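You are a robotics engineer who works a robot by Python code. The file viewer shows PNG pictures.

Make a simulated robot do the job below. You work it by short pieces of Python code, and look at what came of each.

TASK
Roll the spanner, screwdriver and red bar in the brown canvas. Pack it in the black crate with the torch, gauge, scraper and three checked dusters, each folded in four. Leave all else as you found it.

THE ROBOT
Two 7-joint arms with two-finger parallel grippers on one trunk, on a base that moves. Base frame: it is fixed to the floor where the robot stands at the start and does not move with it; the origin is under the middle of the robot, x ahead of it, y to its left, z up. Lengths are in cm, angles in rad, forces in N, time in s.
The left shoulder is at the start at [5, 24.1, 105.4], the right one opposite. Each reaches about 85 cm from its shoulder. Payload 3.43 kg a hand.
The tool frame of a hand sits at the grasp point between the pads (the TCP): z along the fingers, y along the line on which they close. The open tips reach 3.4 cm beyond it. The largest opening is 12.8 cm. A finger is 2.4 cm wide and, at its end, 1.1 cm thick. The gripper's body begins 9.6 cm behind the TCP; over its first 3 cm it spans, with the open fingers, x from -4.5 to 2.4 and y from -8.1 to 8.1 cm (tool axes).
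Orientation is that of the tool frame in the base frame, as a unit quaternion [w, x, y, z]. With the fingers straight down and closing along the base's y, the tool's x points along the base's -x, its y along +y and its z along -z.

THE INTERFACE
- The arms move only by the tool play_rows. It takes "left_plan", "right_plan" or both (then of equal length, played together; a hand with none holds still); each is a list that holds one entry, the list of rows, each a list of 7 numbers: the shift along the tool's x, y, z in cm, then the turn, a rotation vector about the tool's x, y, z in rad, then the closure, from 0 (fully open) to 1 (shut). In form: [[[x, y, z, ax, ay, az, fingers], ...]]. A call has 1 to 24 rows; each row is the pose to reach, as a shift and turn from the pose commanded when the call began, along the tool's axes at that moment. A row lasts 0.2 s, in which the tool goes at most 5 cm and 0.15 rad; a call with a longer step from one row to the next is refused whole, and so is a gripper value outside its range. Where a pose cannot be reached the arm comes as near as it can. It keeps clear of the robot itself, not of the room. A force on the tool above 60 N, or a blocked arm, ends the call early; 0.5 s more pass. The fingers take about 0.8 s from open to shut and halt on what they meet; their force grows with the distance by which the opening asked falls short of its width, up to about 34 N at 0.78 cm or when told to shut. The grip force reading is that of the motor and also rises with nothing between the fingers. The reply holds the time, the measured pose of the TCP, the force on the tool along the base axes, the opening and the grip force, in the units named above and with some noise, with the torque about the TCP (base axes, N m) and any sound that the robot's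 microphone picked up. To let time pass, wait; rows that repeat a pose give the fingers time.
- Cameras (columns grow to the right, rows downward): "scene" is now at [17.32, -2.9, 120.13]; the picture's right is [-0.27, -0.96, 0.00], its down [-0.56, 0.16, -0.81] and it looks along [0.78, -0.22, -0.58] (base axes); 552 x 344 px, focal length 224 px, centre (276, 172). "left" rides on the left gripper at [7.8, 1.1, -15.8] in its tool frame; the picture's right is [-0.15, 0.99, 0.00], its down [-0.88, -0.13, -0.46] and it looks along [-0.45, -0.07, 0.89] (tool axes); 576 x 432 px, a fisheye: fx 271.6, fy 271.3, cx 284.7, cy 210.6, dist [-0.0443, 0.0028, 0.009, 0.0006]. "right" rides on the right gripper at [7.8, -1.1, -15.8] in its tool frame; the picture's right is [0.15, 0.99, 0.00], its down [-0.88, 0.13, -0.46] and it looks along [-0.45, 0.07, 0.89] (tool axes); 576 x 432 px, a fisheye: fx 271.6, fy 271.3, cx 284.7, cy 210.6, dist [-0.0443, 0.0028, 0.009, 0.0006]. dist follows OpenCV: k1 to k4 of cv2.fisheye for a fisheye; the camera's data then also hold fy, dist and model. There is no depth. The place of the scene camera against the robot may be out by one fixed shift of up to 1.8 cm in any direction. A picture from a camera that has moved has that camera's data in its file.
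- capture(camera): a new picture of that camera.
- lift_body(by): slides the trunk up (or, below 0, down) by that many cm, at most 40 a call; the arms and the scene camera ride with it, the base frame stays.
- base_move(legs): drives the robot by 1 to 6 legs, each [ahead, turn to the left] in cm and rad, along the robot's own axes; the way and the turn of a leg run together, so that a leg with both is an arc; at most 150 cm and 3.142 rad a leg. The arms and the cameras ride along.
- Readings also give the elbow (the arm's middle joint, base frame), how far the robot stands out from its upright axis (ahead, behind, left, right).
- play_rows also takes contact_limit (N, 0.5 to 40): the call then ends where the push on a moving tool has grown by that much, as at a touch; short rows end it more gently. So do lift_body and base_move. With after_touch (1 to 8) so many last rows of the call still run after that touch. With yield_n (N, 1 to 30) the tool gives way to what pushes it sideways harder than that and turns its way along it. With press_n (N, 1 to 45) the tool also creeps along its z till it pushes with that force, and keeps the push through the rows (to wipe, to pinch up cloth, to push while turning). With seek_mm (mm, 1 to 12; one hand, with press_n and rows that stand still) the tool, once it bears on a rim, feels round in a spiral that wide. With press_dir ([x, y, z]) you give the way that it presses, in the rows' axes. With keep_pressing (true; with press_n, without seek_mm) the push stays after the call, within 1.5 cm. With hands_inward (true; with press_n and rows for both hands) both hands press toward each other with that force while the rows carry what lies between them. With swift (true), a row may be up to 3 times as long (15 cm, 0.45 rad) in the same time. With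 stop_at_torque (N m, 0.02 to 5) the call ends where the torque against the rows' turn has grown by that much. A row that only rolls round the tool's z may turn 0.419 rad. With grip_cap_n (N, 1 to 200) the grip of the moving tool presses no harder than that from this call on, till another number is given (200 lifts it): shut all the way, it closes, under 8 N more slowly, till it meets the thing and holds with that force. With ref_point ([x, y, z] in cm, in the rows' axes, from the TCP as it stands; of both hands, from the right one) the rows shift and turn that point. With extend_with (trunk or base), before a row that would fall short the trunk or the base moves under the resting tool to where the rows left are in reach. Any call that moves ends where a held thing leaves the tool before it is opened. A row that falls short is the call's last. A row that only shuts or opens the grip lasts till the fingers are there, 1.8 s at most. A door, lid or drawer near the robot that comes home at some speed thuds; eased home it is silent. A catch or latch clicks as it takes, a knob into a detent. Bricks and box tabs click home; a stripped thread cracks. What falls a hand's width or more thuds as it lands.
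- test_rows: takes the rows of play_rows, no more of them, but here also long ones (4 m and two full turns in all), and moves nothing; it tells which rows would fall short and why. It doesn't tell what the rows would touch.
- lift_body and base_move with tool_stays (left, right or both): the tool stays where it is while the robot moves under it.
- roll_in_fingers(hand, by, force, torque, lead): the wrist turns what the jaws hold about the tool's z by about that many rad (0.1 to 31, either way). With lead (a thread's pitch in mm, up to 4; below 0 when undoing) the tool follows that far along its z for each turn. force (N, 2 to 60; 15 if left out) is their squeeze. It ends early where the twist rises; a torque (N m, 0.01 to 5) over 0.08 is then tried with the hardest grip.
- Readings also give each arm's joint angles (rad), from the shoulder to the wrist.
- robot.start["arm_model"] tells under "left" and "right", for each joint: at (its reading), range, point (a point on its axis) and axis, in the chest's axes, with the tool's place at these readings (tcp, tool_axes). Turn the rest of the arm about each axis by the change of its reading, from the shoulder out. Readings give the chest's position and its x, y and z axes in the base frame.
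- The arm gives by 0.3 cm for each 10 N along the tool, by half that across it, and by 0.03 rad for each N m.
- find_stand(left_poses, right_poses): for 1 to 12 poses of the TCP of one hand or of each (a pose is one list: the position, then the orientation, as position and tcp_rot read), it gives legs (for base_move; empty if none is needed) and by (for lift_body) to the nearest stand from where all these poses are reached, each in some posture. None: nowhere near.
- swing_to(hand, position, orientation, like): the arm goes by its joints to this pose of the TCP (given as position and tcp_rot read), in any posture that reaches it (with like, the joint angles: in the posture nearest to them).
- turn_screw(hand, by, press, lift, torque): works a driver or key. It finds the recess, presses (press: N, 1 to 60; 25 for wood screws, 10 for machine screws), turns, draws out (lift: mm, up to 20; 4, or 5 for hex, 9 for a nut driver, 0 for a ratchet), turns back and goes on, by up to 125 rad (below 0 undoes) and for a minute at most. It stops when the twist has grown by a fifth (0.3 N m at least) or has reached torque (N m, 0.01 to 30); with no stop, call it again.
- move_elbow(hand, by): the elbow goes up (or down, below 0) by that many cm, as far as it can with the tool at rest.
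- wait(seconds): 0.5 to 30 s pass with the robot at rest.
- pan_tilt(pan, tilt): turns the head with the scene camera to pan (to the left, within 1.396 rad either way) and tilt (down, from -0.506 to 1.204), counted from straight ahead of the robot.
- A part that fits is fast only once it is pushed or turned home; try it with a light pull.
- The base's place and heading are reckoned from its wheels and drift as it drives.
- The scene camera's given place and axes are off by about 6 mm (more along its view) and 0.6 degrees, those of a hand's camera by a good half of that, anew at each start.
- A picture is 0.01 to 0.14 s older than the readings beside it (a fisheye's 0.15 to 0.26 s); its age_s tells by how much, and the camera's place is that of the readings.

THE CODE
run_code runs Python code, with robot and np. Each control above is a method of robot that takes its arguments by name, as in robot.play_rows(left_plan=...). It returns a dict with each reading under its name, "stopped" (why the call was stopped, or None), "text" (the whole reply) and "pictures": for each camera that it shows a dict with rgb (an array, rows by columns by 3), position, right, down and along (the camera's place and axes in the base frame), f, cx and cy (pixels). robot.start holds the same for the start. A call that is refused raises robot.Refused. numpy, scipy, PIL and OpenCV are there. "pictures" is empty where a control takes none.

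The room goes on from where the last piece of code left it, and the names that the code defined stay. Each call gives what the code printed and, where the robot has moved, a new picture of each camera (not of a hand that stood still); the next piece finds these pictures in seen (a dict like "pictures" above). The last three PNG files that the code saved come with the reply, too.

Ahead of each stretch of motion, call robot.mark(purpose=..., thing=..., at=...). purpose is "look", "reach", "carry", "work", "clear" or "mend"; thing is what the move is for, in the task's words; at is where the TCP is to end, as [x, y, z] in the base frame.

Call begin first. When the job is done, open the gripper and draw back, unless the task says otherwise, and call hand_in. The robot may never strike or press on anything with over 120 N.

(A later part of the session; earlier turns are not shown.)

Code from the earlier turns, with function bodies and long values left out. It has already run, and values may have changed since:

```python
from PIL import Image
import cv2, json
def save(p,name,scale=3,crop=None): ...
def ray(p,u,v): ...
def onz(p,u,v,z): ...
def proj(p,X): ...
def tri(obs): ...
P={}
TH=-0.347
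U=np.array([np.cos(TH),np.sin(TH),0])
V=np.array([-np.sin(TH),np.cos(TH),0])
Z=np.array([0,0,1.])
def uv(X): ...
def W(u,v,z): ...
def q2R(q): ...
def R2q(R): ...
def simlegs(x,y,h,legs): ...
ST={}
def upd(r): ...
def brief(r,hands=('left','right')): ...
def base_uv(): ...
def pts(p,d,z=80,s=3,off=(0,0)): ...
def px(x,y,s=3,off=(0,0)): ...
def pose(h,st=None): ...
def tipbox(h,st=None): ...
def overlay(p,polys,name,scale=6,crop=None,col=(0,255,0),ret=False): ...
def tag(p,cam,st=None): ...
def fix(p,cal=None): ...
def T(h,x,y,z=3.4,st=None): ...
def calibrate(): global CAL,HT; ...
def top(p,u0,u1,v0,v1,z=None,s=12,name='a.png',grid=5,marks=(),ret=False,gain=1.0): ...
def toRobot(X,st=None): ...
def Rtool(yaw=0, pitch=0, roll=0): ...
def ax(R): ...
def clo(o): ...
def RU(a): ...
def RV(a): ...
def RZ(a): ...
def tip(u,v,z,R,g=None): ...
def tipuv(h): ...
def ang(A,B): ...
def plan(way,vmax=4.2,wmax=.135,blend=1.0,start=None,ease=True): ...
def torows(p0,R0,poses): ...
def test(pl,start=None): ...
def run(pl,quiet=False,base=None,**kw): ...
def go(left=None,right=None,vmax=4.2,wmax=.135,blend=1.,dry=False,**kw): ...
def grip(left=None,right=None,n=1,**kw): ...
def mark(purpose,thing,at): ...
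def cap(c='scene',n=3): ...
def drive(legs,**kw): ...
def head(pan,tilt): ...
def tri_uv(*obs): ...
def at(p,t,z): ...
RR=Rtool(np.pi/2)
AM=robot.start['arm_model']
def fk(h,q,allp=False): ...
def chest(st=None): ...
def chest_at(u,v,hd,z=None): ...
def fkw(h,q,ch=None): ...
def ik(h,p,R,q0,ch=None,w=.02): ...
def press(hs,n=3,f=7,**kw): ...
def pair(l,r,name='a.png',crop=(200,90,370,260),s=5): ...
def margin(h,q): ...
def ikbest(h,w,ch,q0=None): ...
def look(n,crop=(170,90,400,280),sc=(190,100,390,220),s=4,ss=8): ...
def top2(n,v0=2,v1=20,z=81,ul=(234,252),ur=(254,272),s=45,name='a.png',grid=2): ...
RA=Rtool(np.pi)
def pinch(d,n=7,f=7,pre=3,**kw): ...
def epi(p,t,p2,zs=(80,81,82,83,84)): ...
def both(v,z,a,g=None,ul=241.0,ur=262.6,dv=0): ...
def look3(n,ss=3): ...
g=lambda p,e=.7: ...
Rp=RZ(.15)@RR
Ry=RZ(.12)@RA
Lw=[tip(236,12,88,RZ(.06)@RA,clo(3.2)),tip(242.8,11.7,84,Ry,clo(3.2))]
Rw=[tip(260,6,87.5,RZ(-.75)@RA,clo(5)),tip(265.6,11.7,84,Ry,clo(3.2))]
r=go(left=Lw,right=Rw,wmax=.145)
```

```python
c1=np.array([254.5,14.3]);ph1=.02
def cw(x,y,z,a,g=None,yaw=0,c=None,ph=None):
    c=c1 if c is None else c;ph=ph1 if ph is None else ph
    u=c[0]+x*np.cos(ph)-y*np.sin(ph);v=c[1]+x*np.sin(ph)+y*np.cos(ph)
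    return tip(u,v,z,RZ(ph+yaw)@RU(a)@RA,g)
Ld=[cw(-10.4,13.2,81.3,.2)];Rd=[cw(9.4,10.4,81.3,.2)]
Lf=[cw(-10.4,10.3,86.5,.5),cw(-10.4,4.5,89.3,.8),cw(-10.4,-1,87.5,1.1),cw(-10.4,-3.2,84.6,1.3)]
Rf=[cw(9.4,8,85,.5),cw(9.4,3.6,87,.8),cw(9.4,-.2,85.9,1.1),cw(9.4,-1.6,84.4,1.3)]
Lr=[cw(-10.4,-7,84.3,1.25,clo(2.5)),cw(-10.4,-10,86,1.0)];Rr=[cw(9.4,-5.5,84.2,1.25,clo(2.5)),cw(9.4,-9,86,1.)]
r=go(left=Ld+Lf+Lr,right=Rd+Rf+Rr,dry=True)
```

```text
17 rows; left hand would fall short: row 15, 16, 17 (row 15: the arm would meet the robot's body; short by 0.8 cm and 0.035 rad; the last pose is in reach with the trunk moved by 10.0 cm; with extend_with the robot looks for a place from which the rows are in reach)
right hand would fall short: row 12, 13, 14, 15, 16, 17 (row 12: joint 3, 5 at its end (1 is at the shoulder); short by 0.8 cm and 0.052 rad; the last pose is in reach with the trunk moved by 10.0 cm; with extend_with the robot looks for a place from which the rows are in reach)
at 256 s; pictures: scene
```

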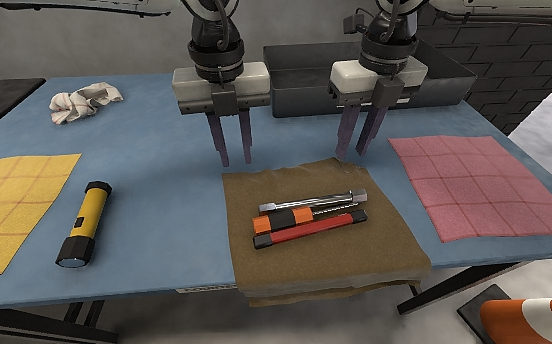

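```python
print({h:np.round(AM[h]['range'],2).tolist() for h in('left','right')})
def pathik(way,ch,q0=None,start=None,verbose=False):
    pl=plan(way,start=start);out={}
    for h in pl:
        q=np.array(ST[h+'_joint angles']) if q0 is None else q0[h];rg=np.array(AM[h]['range']);es=[];ms=[]
        for p,R,g in pl[h]:
            q,e=ik(h,p,R,q,ch);es.append(e);ms.append(np.minimum(q-rg[:,0],rg[:,1]-q))
            if verbose: print(h,uv(p),q.round(2),round(e,2))
        ms=np.array(ms);out[h]=(round(max(es),2),int(np.argmax(es)),ms.min(0).round(2),q.round(2))
    return out
ch0=chest();print(uv(ch0[0]),base_uv())
for dv in(0,-6,-10):
  for dz in(-10,0,10):
    ch=(ch0[0]+RZ(base_uv()[2]+TH)@np.array([dv,0,dz]),ch0[1])
    o=pathik({'left':Ld+Lf+Lr,'right':Rd+Rf+Rr},ch)
    print(dv,dz,o['left'][:3],o['right'][:3])
```

```text
{'left': [[-1.15, 2.97], [-0.4, 2.57], [-2.57, 2.57], [0.03, 2.51], [-2.86, 2.86], [-2.01, 2.01], [-3.0, 3.0]], 'right': [[-1.15, 2.97], [-0.4, 2.57], [-2.57, 2.57], [0.03, 2.51], [-2.86, 2.86], [-2.01, 2.01], [-3.0, 3.0]]}
[245.78 -36.32 105.29] [245.56 -36.32   1.48]
0 -10 (np.float64(0.0), 5, array([0.66, 0.4 , 0.52, 0.08, 0.63, 0.18, 0.46])) (np.float64(4.43), 14, array([0.06, 0.63, 0.07, 0.02, 0.15, 0.38, 0.51]))
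0 0 (np.float64(0.0), 5, array([0.87, 0.29, 0.32, 0.09, 0.37, 0.03, 0.35])) (np.float64(4.48), 16, array([0.59, 0.53, 0.02, 0.02, 0.02, 0.35, 0.42]))
0 10 (np.float64(0.0), 5, array([1.09, 0.22, 0.13, 0.22, 0.1 , 0.02, 0.29])) (np.float64(4.4), 12, array([1.02, 0.51, 0.02, 0.02, 0.02, 0.26, 0.42]))
-6 -10 (np.float64(0.0), 3, array([0.7 , 0.26, 0.44, 0.2 , 0.5 , 0.33, 0.61])) (np.float64(0.06), 14, array([0.69, 0.51, 0.44, 0.02, 0.02, 0.35, 1.11]))
-6 0 (np.float64(0.0), 3, array([0.9 , 0.38, 0.3 , 0.22, 0.27, 0.2 , 0.51])) (np.float64(2.32), 12, array([0.67, 0.57, 0.02, 0.03, 0.02, 0.53, 0.53]))
-6 10 (np.float64(0.0), 3, array([1.1 , 0.36, 0.18, 0.34, 0.05, 0.17, 0.48])) (np.float64(4.44), 12, array([1.02, 0.55, 0.02, 0.18, 0.02, 0.49, 0.5 ]))
-10 -10 (np.float64(2.31), 3, array([0.73, 0.19, 0.41, 0.1 , 0.45, 0.32, 0.7 ])) (np.float64(1.35), 3, array([0.9 , 0.29, 0.58, 0.1 , 0.02, 0.31, 1.23]))
-10 0 (np.float64(1.5), 3, array([0.96, 0.18, 0.32, 0.1 , 0.2 , 0.3 , 0.62])) (np.float64(21.33), 11, array([0.68, 0.02, 0.02, 0.02, 0.02, 0.5 , 0.59]))
-10 10 (np.float64(1.73), 3, array([1.17, 0.18, 0.2 , 0.1 , 0.02, 0.29, 0.55])) (np.float64(18.45), 10, array([1.01, 0.02, 0.02, 0.02, 0.02, 0.64, 0.55]))
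at 256 s; pictures: none, as the robot has not moved
```

```python
Ld=[cw(-10.4,13.2,81.3,.25)];Rd=[cw(9.4,10.4,81.3,.2)]
Lf=[cw(-10.4,10.3,86.5,.55),cw(-10.4,4.5,89.3,.8),cw(-10.4,-1,87.5,1.1),cw(-10.4,-3.2,84.6,1.25)]
Rf=[cw(9.4,8,85,.45),cw(9.4,3.6,87,.7),cw(9.4,-.2,85.9,.9),cw(9.4,-1.4,84.4,1.0)]
Lr=[cw(-10.4,-7,84.3,1.05,clo(2.5)),cw(-10.4,-10,86,.7)];Rr=[cw(9.4,-5.5,84.2,.85,clo(2.5)),cw(9.4,-9,86,.6)]
r=go(left=Ld+Lf+Lr,right=Rd+Rf+Rr,dry=True)
print(pathik({'left':Ld+Lf+Lr,'right':Rd+Rf+Rr},ch0))
```

```text
17 rows; every row is in reach
{'left': (np.float64(0.0), 5, array([0.87, 0.38, 0.36, 0.14, 0.41, 0.17, 0.44]), array([ 1.98,  0.24, -1.81,  2.34, -1.94,  1.61,  2.23])), 'right': (np.float64(0.0), 7, array([0.98, 0.76, 0.54, 0.03, 0.19, 0.57, 1.2 ]), array([ 1.99,  0.82, -1.87,  2.44, -1.99,  1.33,  1.58]))}
at 256 s; pictures: scene
```

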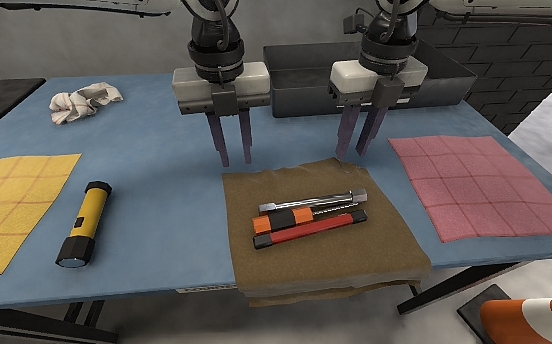

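```python
mark('reach','brown canvas',tip(265.4,11.9,80.3,Ry)[0])
r=go(left=[tip(242.8,11.6,80.4,Ry)],right=[tip(265.4,11.9,80.55,Ry)],vmax=2,quiet=True)
e=RZ(.12)@U
r=pinch({'left':e*1.2,'right':-e*1.2},grip_cap_n=30)
look3(53)
```

```text
t=260.3 stop=None
  left_mean force: [-0.33, 0.76, 6.04]
  right_mean force: [0.76, 0.72, 7.77]
  left joints allow a turn about the tool's z of: [4.363, -1.92]
  right joints allow a turn about the tool's z of: [2.269, -3.665]
 left tip=[243.93  11.73  80.18] err=[-0.06 -0.07 -0.23]/0.005 F=[-0.84  0.55  6.9 ] open=0.24 grip=34.0 q=[ 1.89  0.32 -1.94  1.56 -1.27  1.32  1.36]
 right tip=[264.28  11.77  80.22] err=[ 0.05  0.07 -0.28]/0.008 F=[-0.18  0.79  6.4 ] open=0.20 grip=34.5 q=[ 1.84  0.52 -1.89  1.58 -1.34  1.4   0.79]
at 260 s; pictures: scene, right, left, b.png, a.png
```

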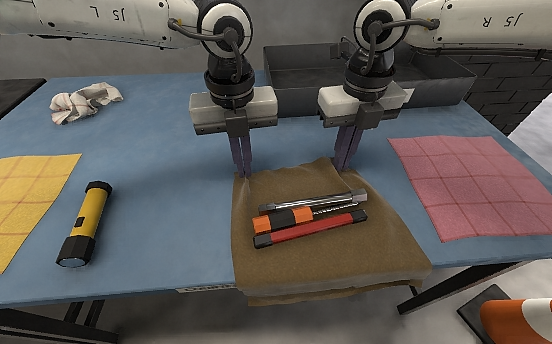

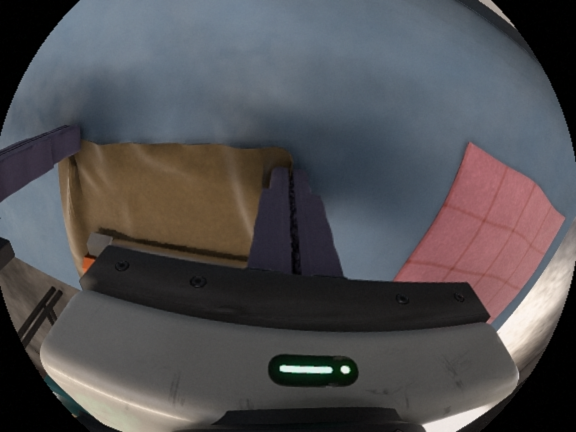

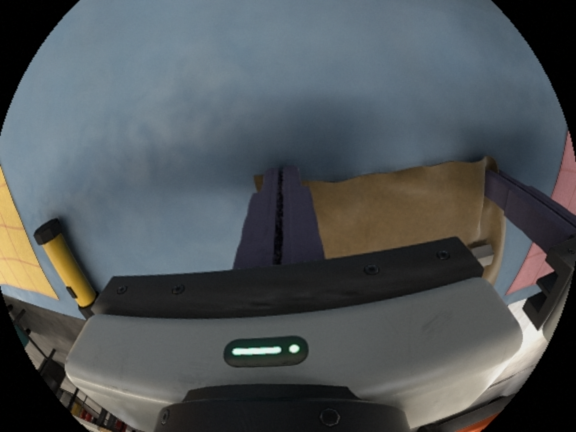

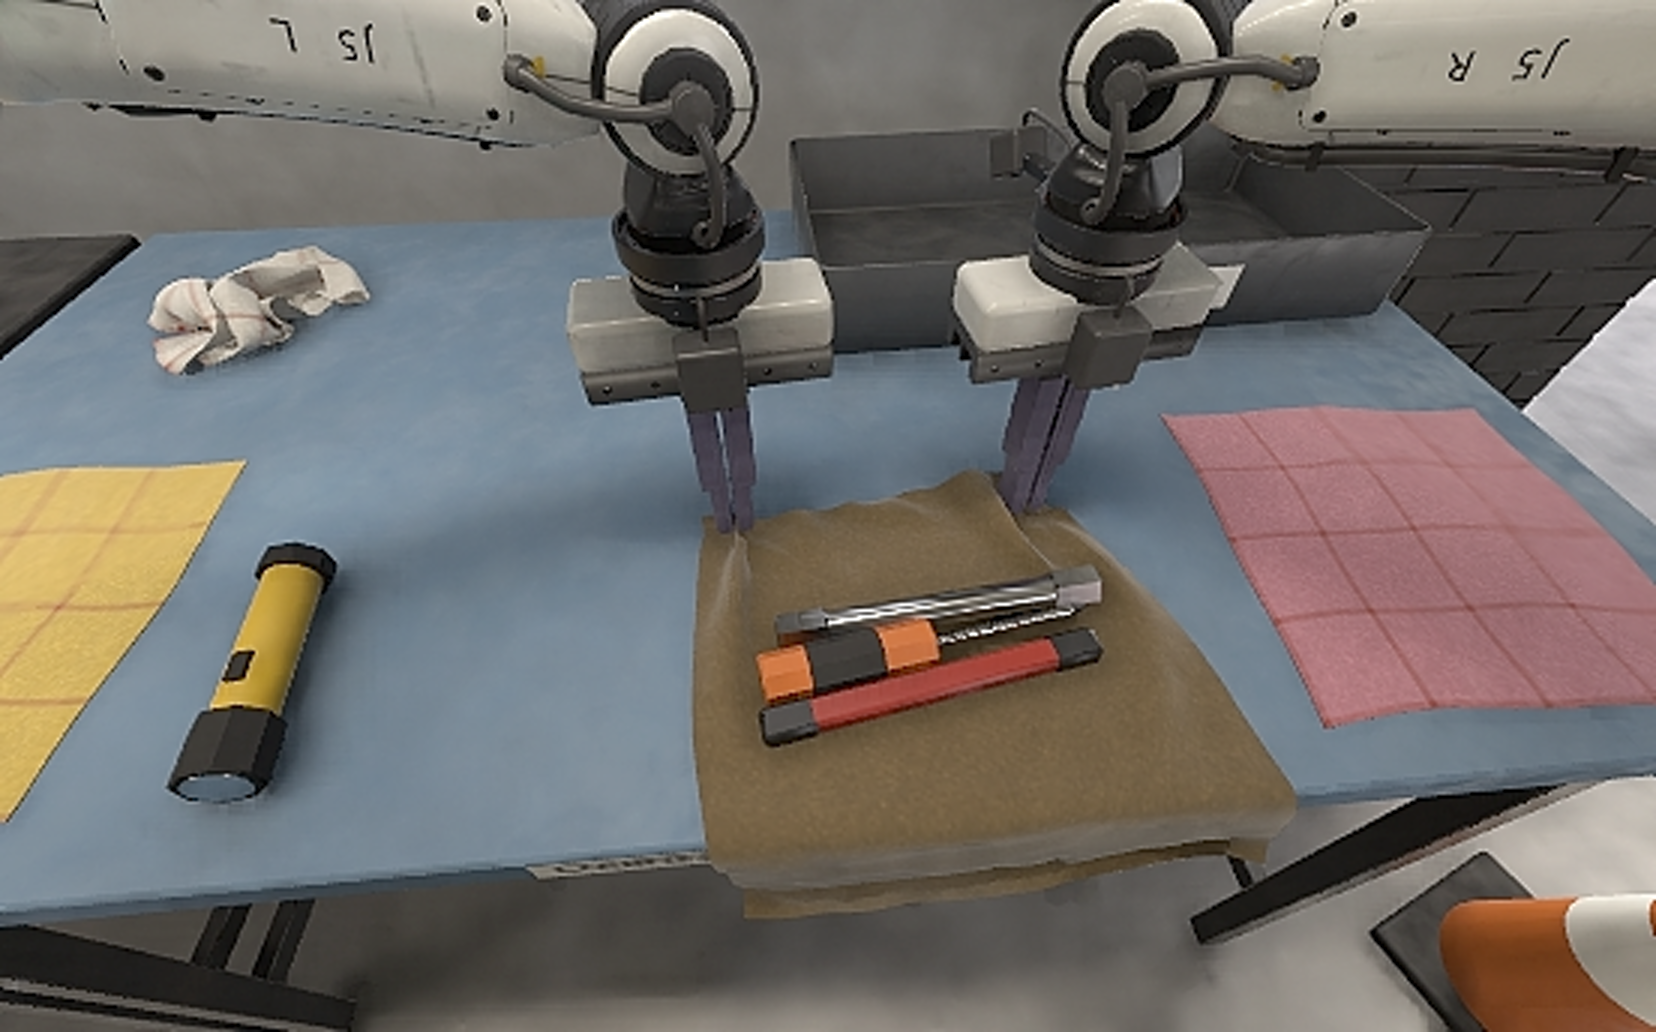

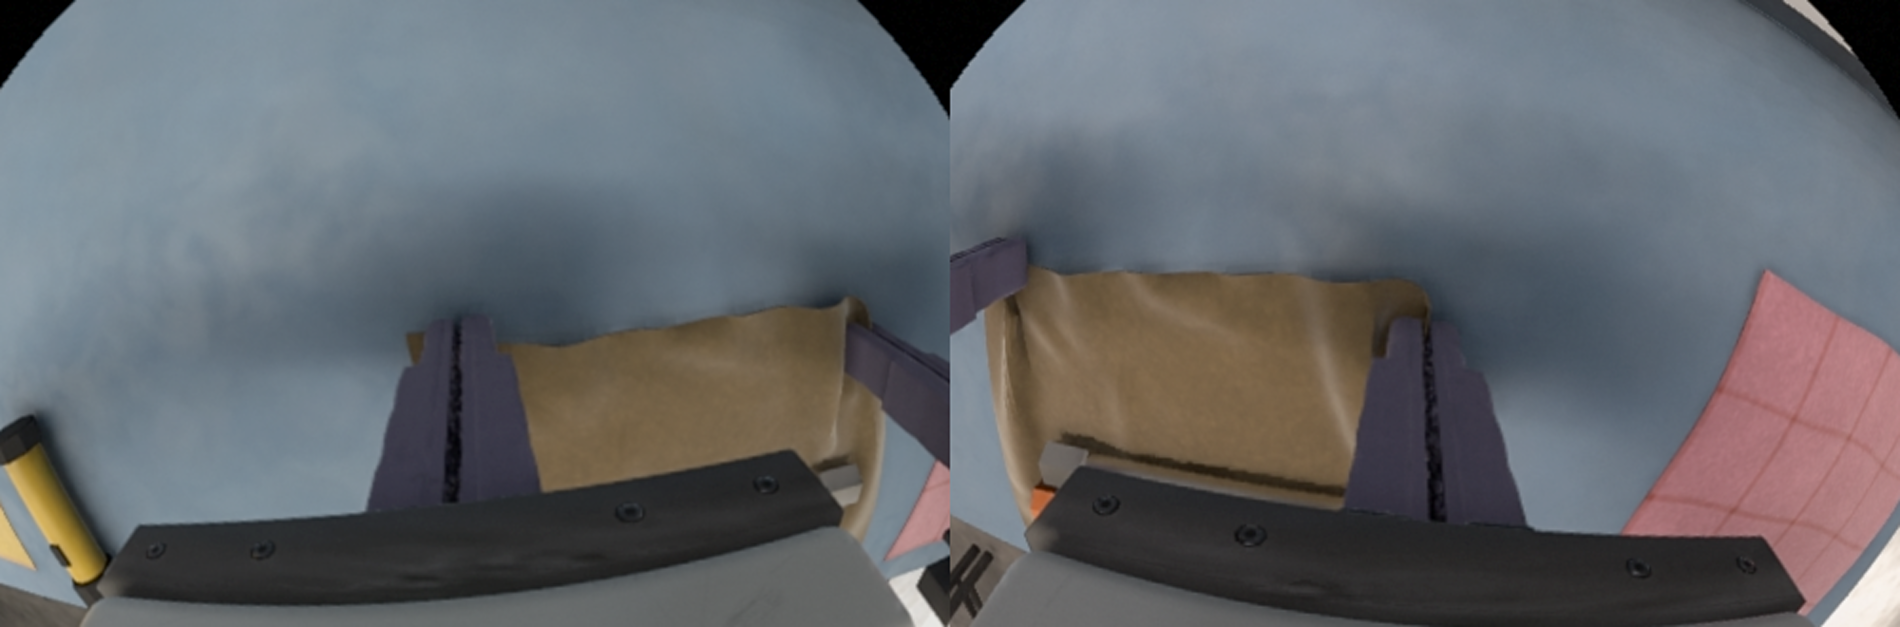

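```python
xl,xr=-10.7,9.8
Ld=[tip(243.9,13,81.0,Ry),cw(xl,13.2,81.3,.25)];Rd=[tip(264.3,12.8,81.0,Ry),cw(xr,10.4,81.3,.2)]
mark('work','brown canvas',Rd[-1][0])
r=go(left=Ld,right=Rd,vmax=1.6)
look3(54)
top(P['s54'],232,280,-14,30,z=80.15,s=22,name='c.png',gain=1.3,grid=2)
```

```text
t=262.9 stop=None
  left joints allow a turn about the tool's z of: [3.84, -2.094]
  right joints allow a turn about the tool's z of: [2.269, -3.665]
 left tip=[243.59  27.32  80.88] err=[ 0.03  0.06 -0.41]/0.008 F=[-0.58 -1.91  0.4 ] open=0.24 grip=34.4 q=[ 1.8   0.19 -1.94  1.09 -1.42  1.25  0.99]
 right tip=[263.98  24.84  80.98] err=[-0.1  -0.04 -0.31]/0.007 F=[-1.86  1.03  1.6 ] open=0.20 grip=33.9 q=[ 1.76  0.33 -1.85  1.13 -1.43  1.3   0.67]
at 263 s; pictures: scene, right, left, b.png, a.png, c.png
```

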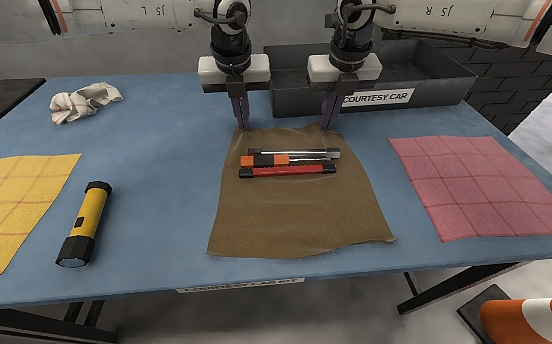

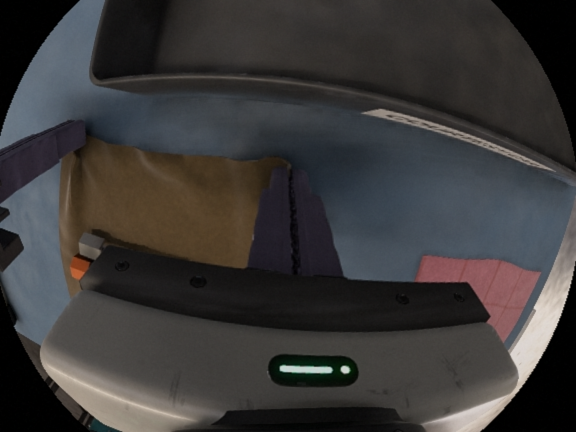

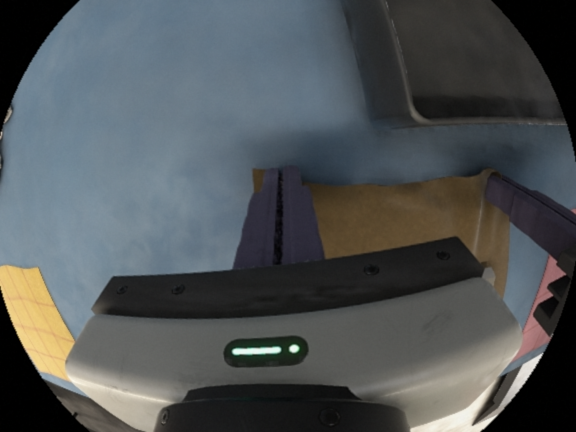

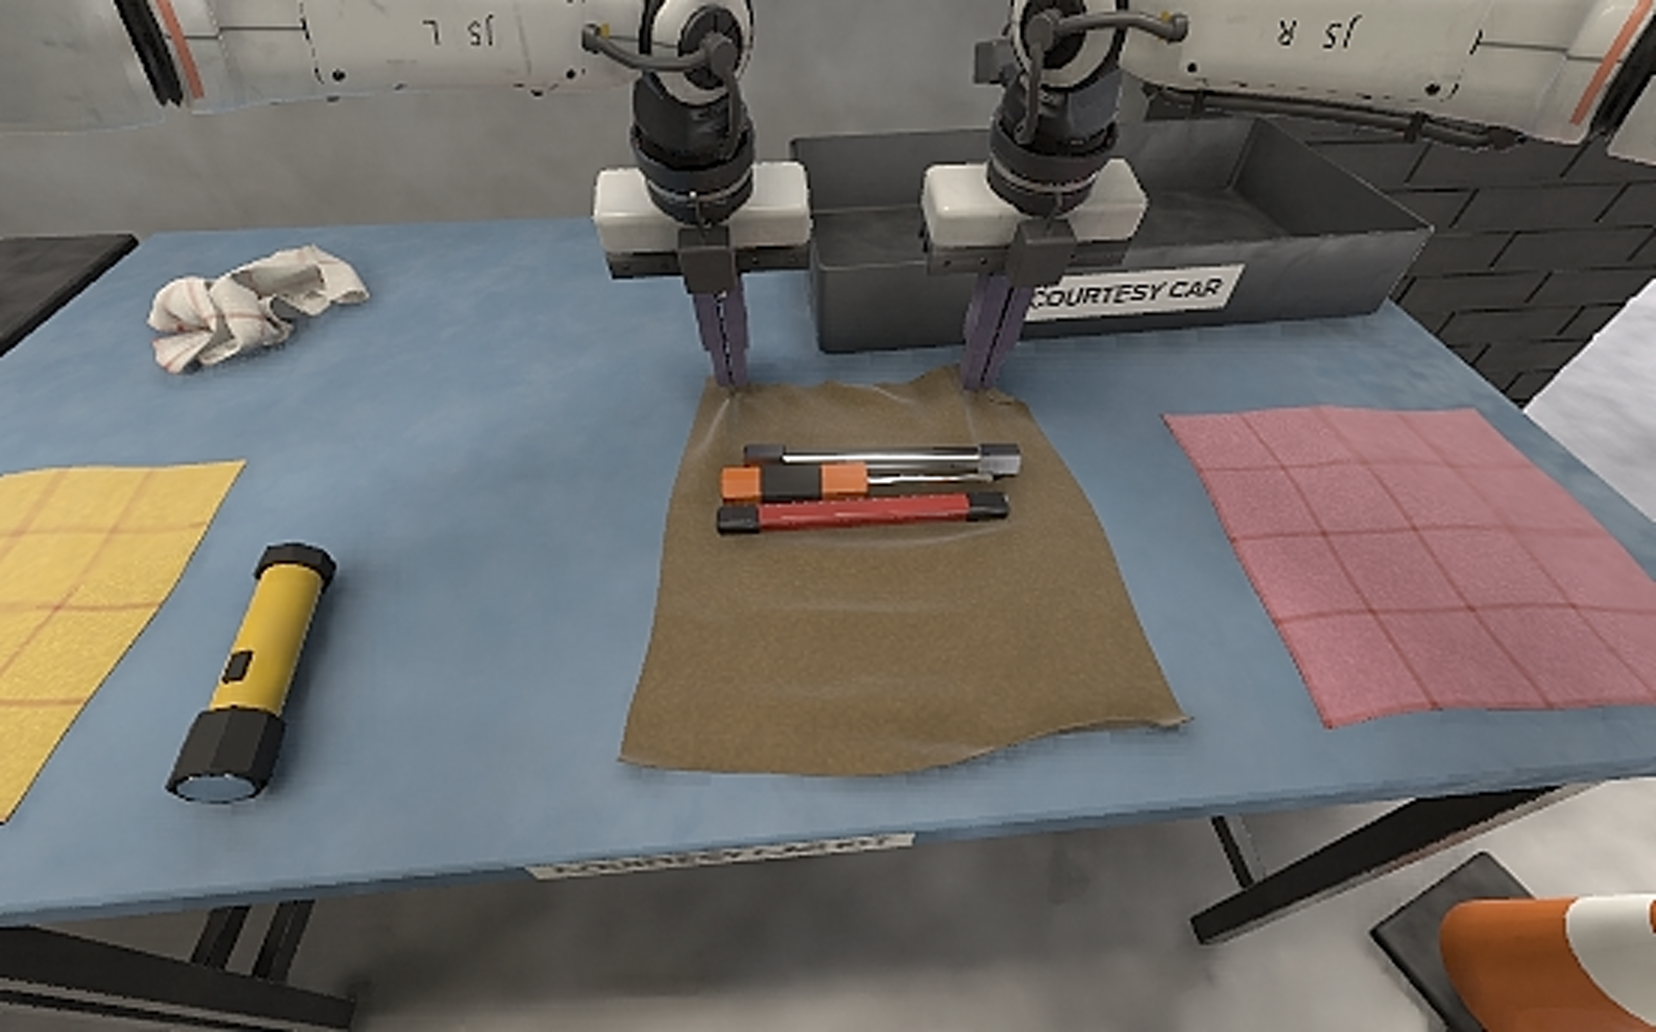

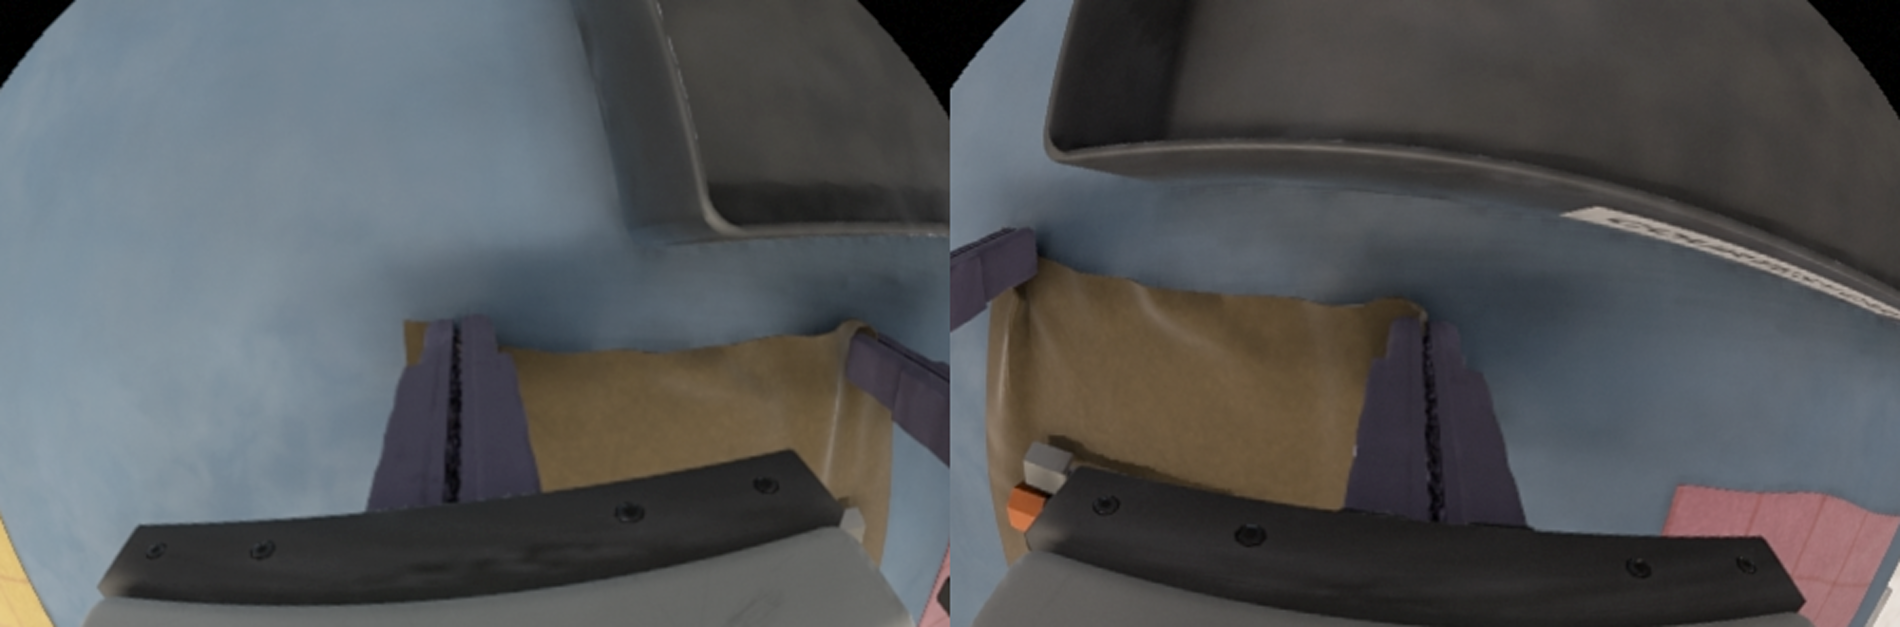

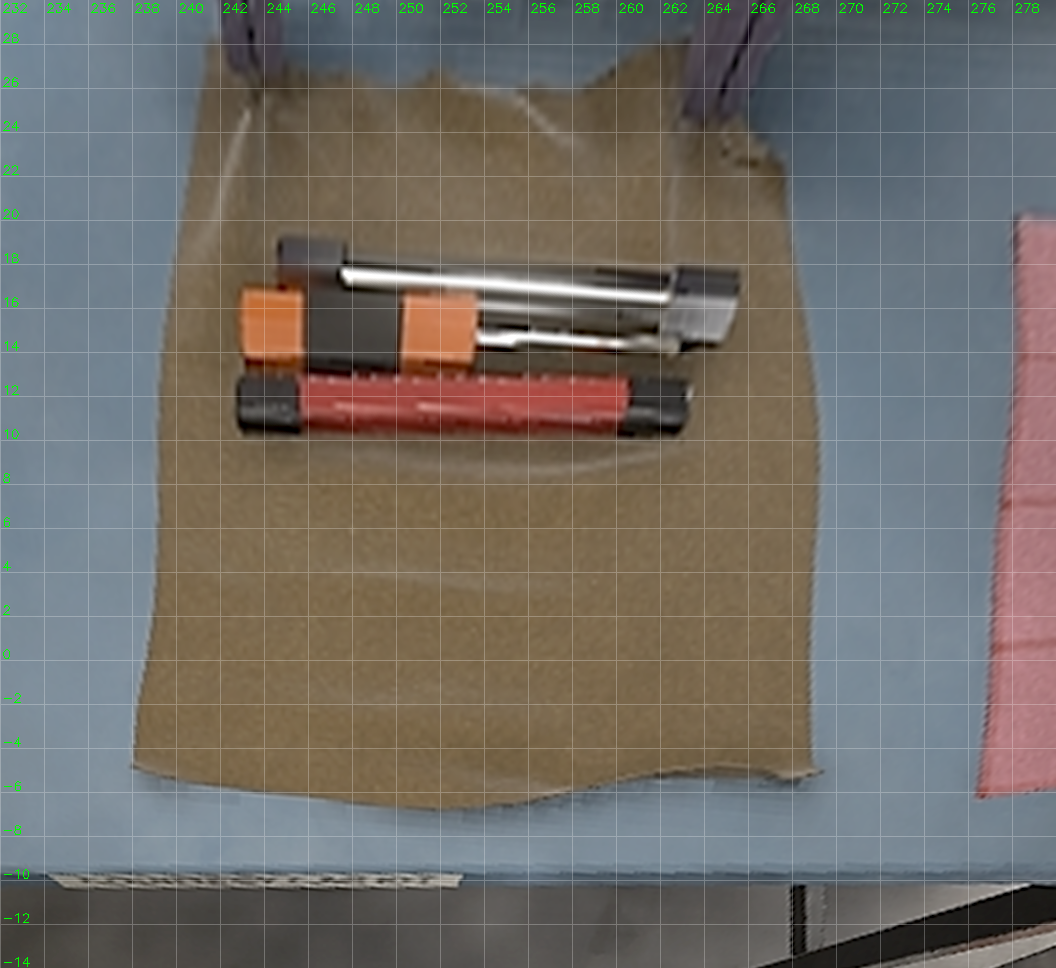

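```python
c1=np.array([254.3,13.8]);ph1=0.
xl,xr=-10.8,9.8
Lf=[cw(xl,10.5,86.5,.55),cw(xl,4.5,89.4,.8),cw(xl,-1,87.5,1.1),cw(xl,-3.3,84.6,1.25)]
Rf=[cw(xr,8.5,85.1,.45),cw(xr,3.6,87.2,.7),cw(xr,-.4,86,.9),cw(xr,-1.8,84.4,1.0)]
mark('work','brown canvas',Rf[-1][0])
r=go(left=Lf,right=Rf,vmax=1.8,wmax=.1,blend=.7)
look3(55)
```

```text
t=266.6 stop=None
  left joints allow a turn about the tool's z of: [0.698, -0.524]
  right joints allow a turn about the tool's z of: [1.396, -5.411]
 left tip=[243.52  10.51  84.57] err=[ 0.02  0.02 -0.02]/0.003 F=[-0.5  -1.56  1.9 ] open=0.24 grip=33.9 q=[ 1.94 -0.09 -2.31  2.32 -2.5   1.85  2.67]
 right tip=[264.16  12.03  84.31] err=[ 0.06  0.02 -0.11]/0.005 F=[-0.85  2.35  2.  ] open=0.20 grip=33.7 q=[ 1.83  0.73 -2.12  2.45 -2.77  1.4   1.92]
at 267 s; pictures: scene, right, left, b.png, a.png
```

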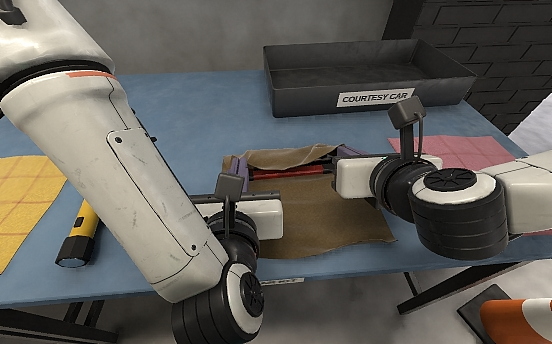

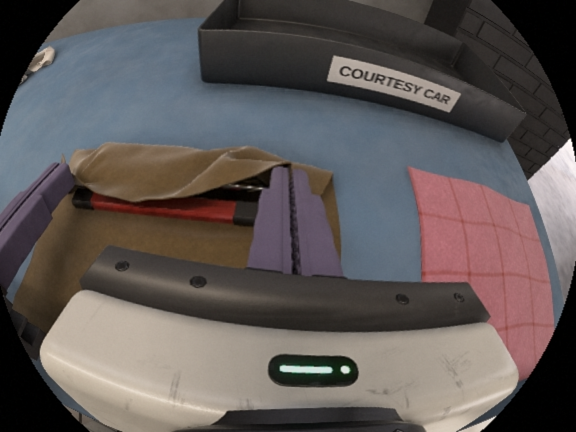

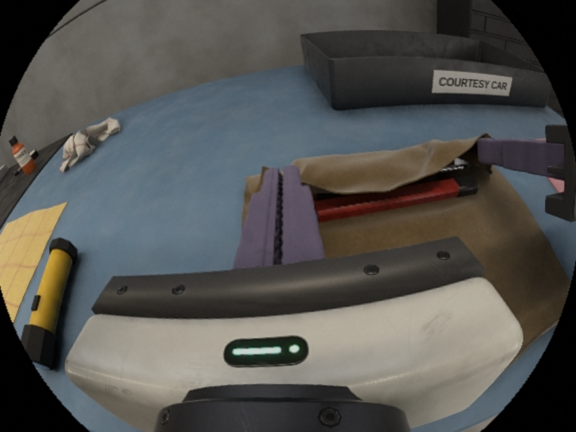

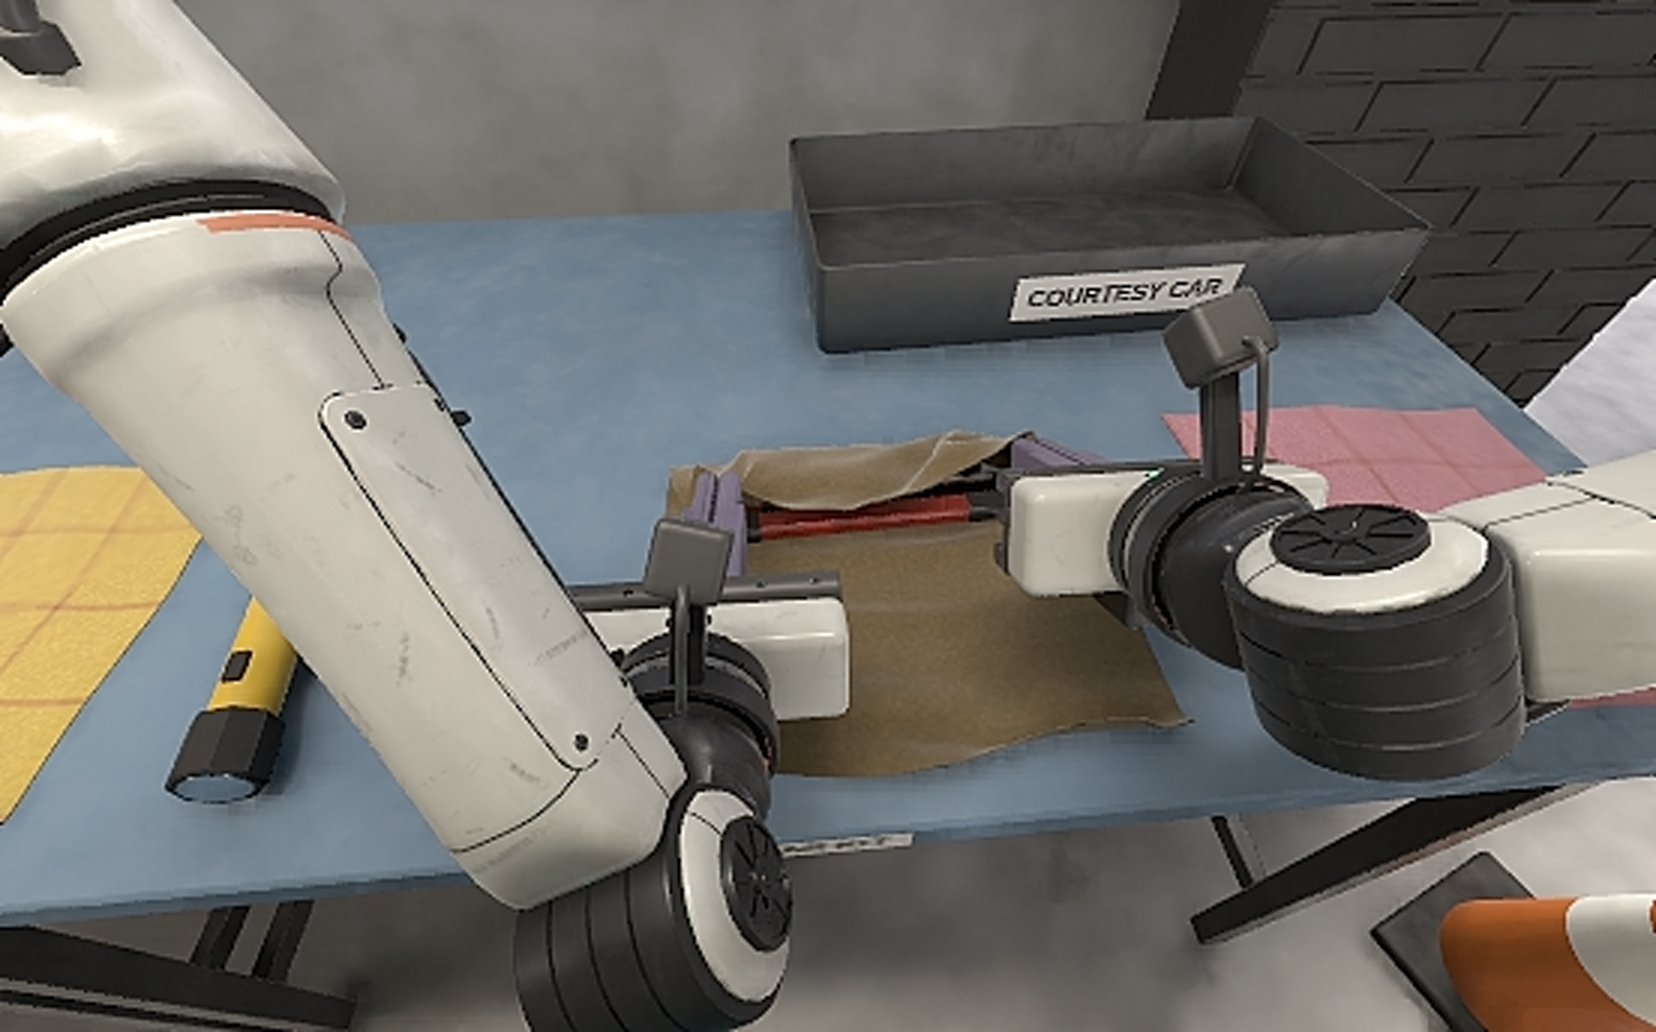

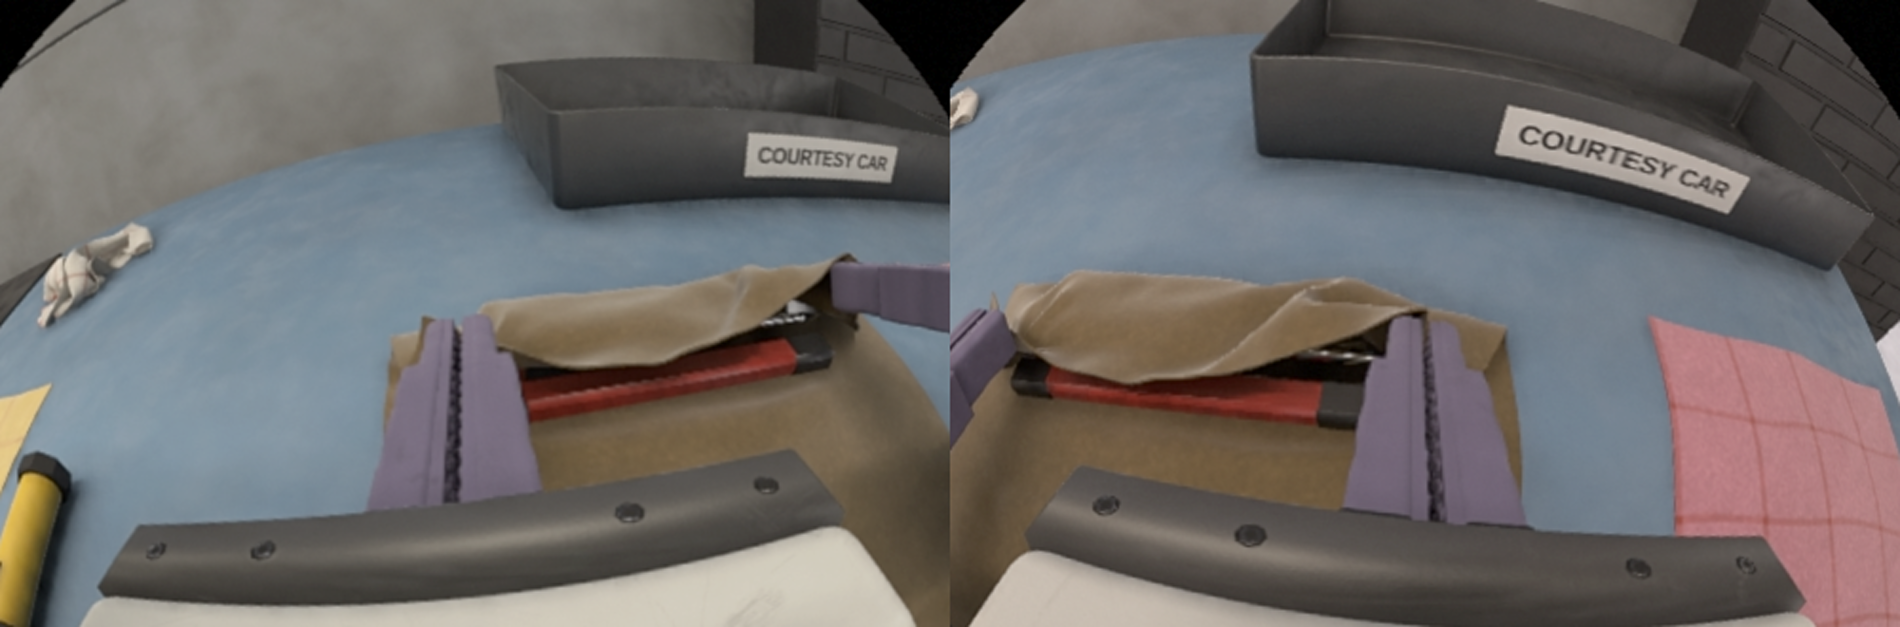

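```python
g=lambda p,e=.75:np.clip(255*(p['rgb']/255.)**e,0,255).astype(np.uint8)
def zoom3(n,cl,cr,cs,W_=1500,name='a.png'):
    ims=[]
    for k,c in(('l',cl),('r',cr),('s',cs)):
        if c is None: continue
        a=np.ascontiguousarray(g(P['%s%s'%(k,n)])[c[1]:c[3],c[0]:c[2]]);ims.append(cv2.resize(a,(W_,int(W_*a.shape[0]/a.shape[1])),interpolation=cv2.INTER_CUBIC))
    Image.fromarray(np.vstack(ims)).save(name)
zoom3(55,(230,120,530,230),(50,125,350,235),(210,130,360,190))
top(P['s55'],232,280,4,26,z=82.5,s=30,name='c.png',gain=1.3,grid=2)
```

```text
at 267 s; pictures: a.png, c.png
```

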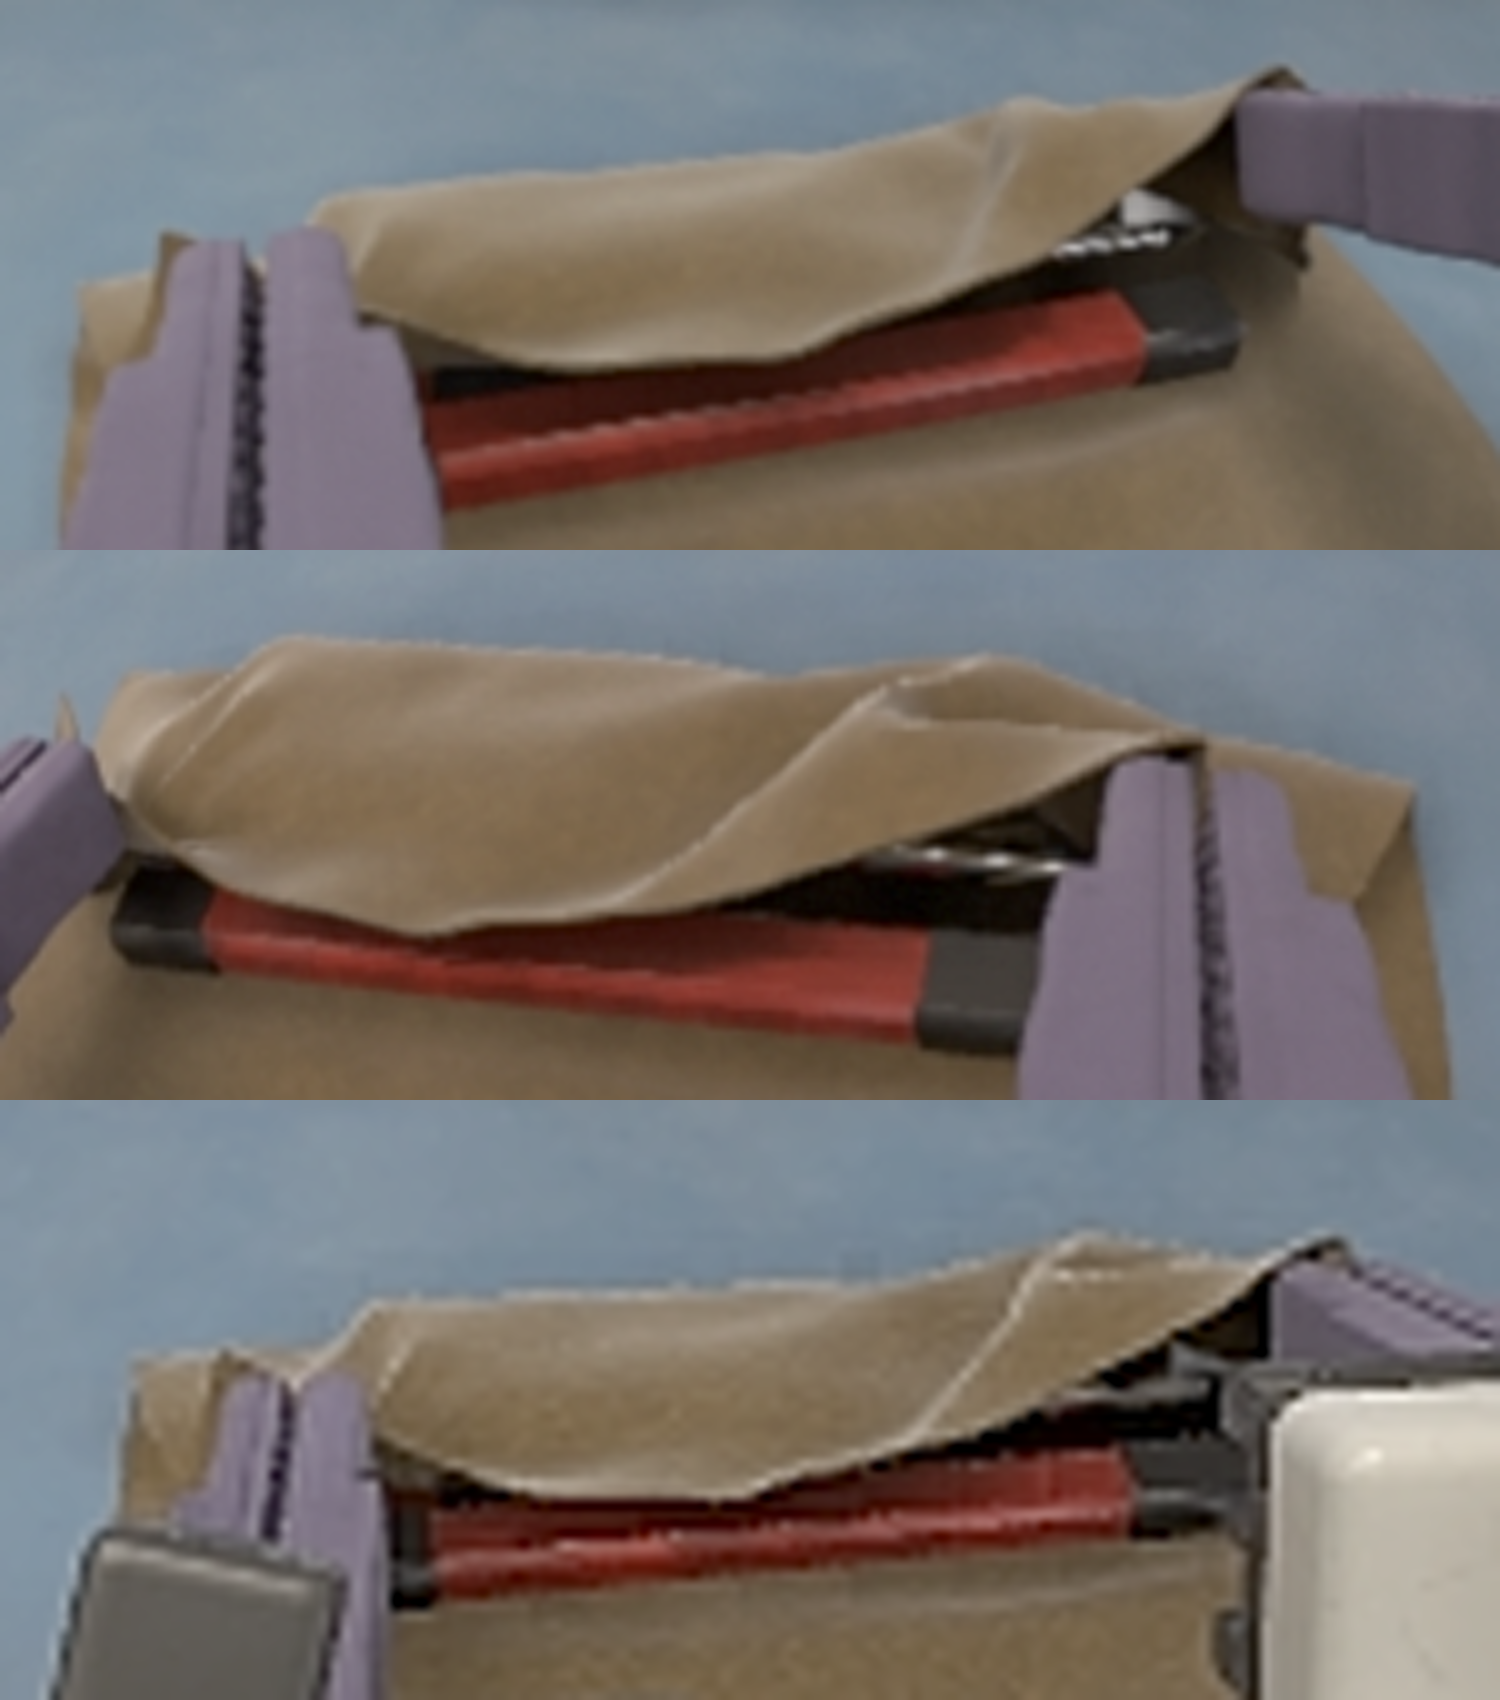

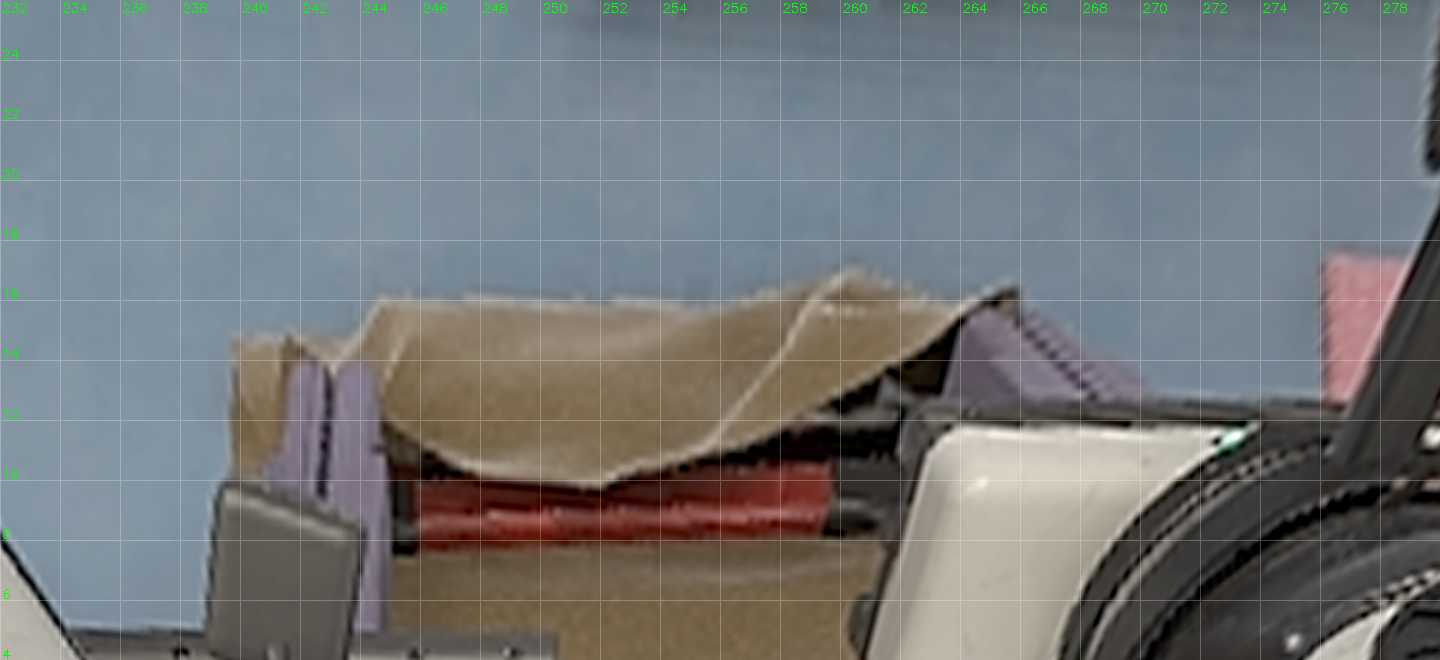

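```python
pL,RLn=pose('left');pR,RRn=pose('right')
pl0={'left':[(pL,RLn,clo(1.2)),(pL-V*.2,RLn,clo(2.2)),(pL-V*.5,RLn,clo(2.6))],'right':[(pR,RRn,clo(1.2)),(pR-V*.2,RRn,clo(2.2)),(pR-V*.5,RRn,clo(2.6))]}
Lr=[cw(xl,-6.5,83.9,1.05,clo(2.6)),cw(xl-.5,-10,84.2,.6),tip(241.6,-4.5,85,RU(.1)@RA,clo(3.2))]
Rr=[cw(xr,-5.5,83.7,.85,clo(2.6)),cw(xr+.5,-9.5,84.2,.5),tip(265.2,-4.3,85,RU(.1)@RA,clo(3.2))]
pl1=plan({'left':Lr,'right':Rr},vmax=2.5,start={h:pl0[h][-1][:2] for h in pl0})
for h in pl1: pl1[h]=pl0[h]+[(p,R,min(gg,clo(2.6))) for p,R,gg in pl1[h]]
test(pl1)
```

```text
14 rows; every row is in reach
at 267 s; pictures: scene
```

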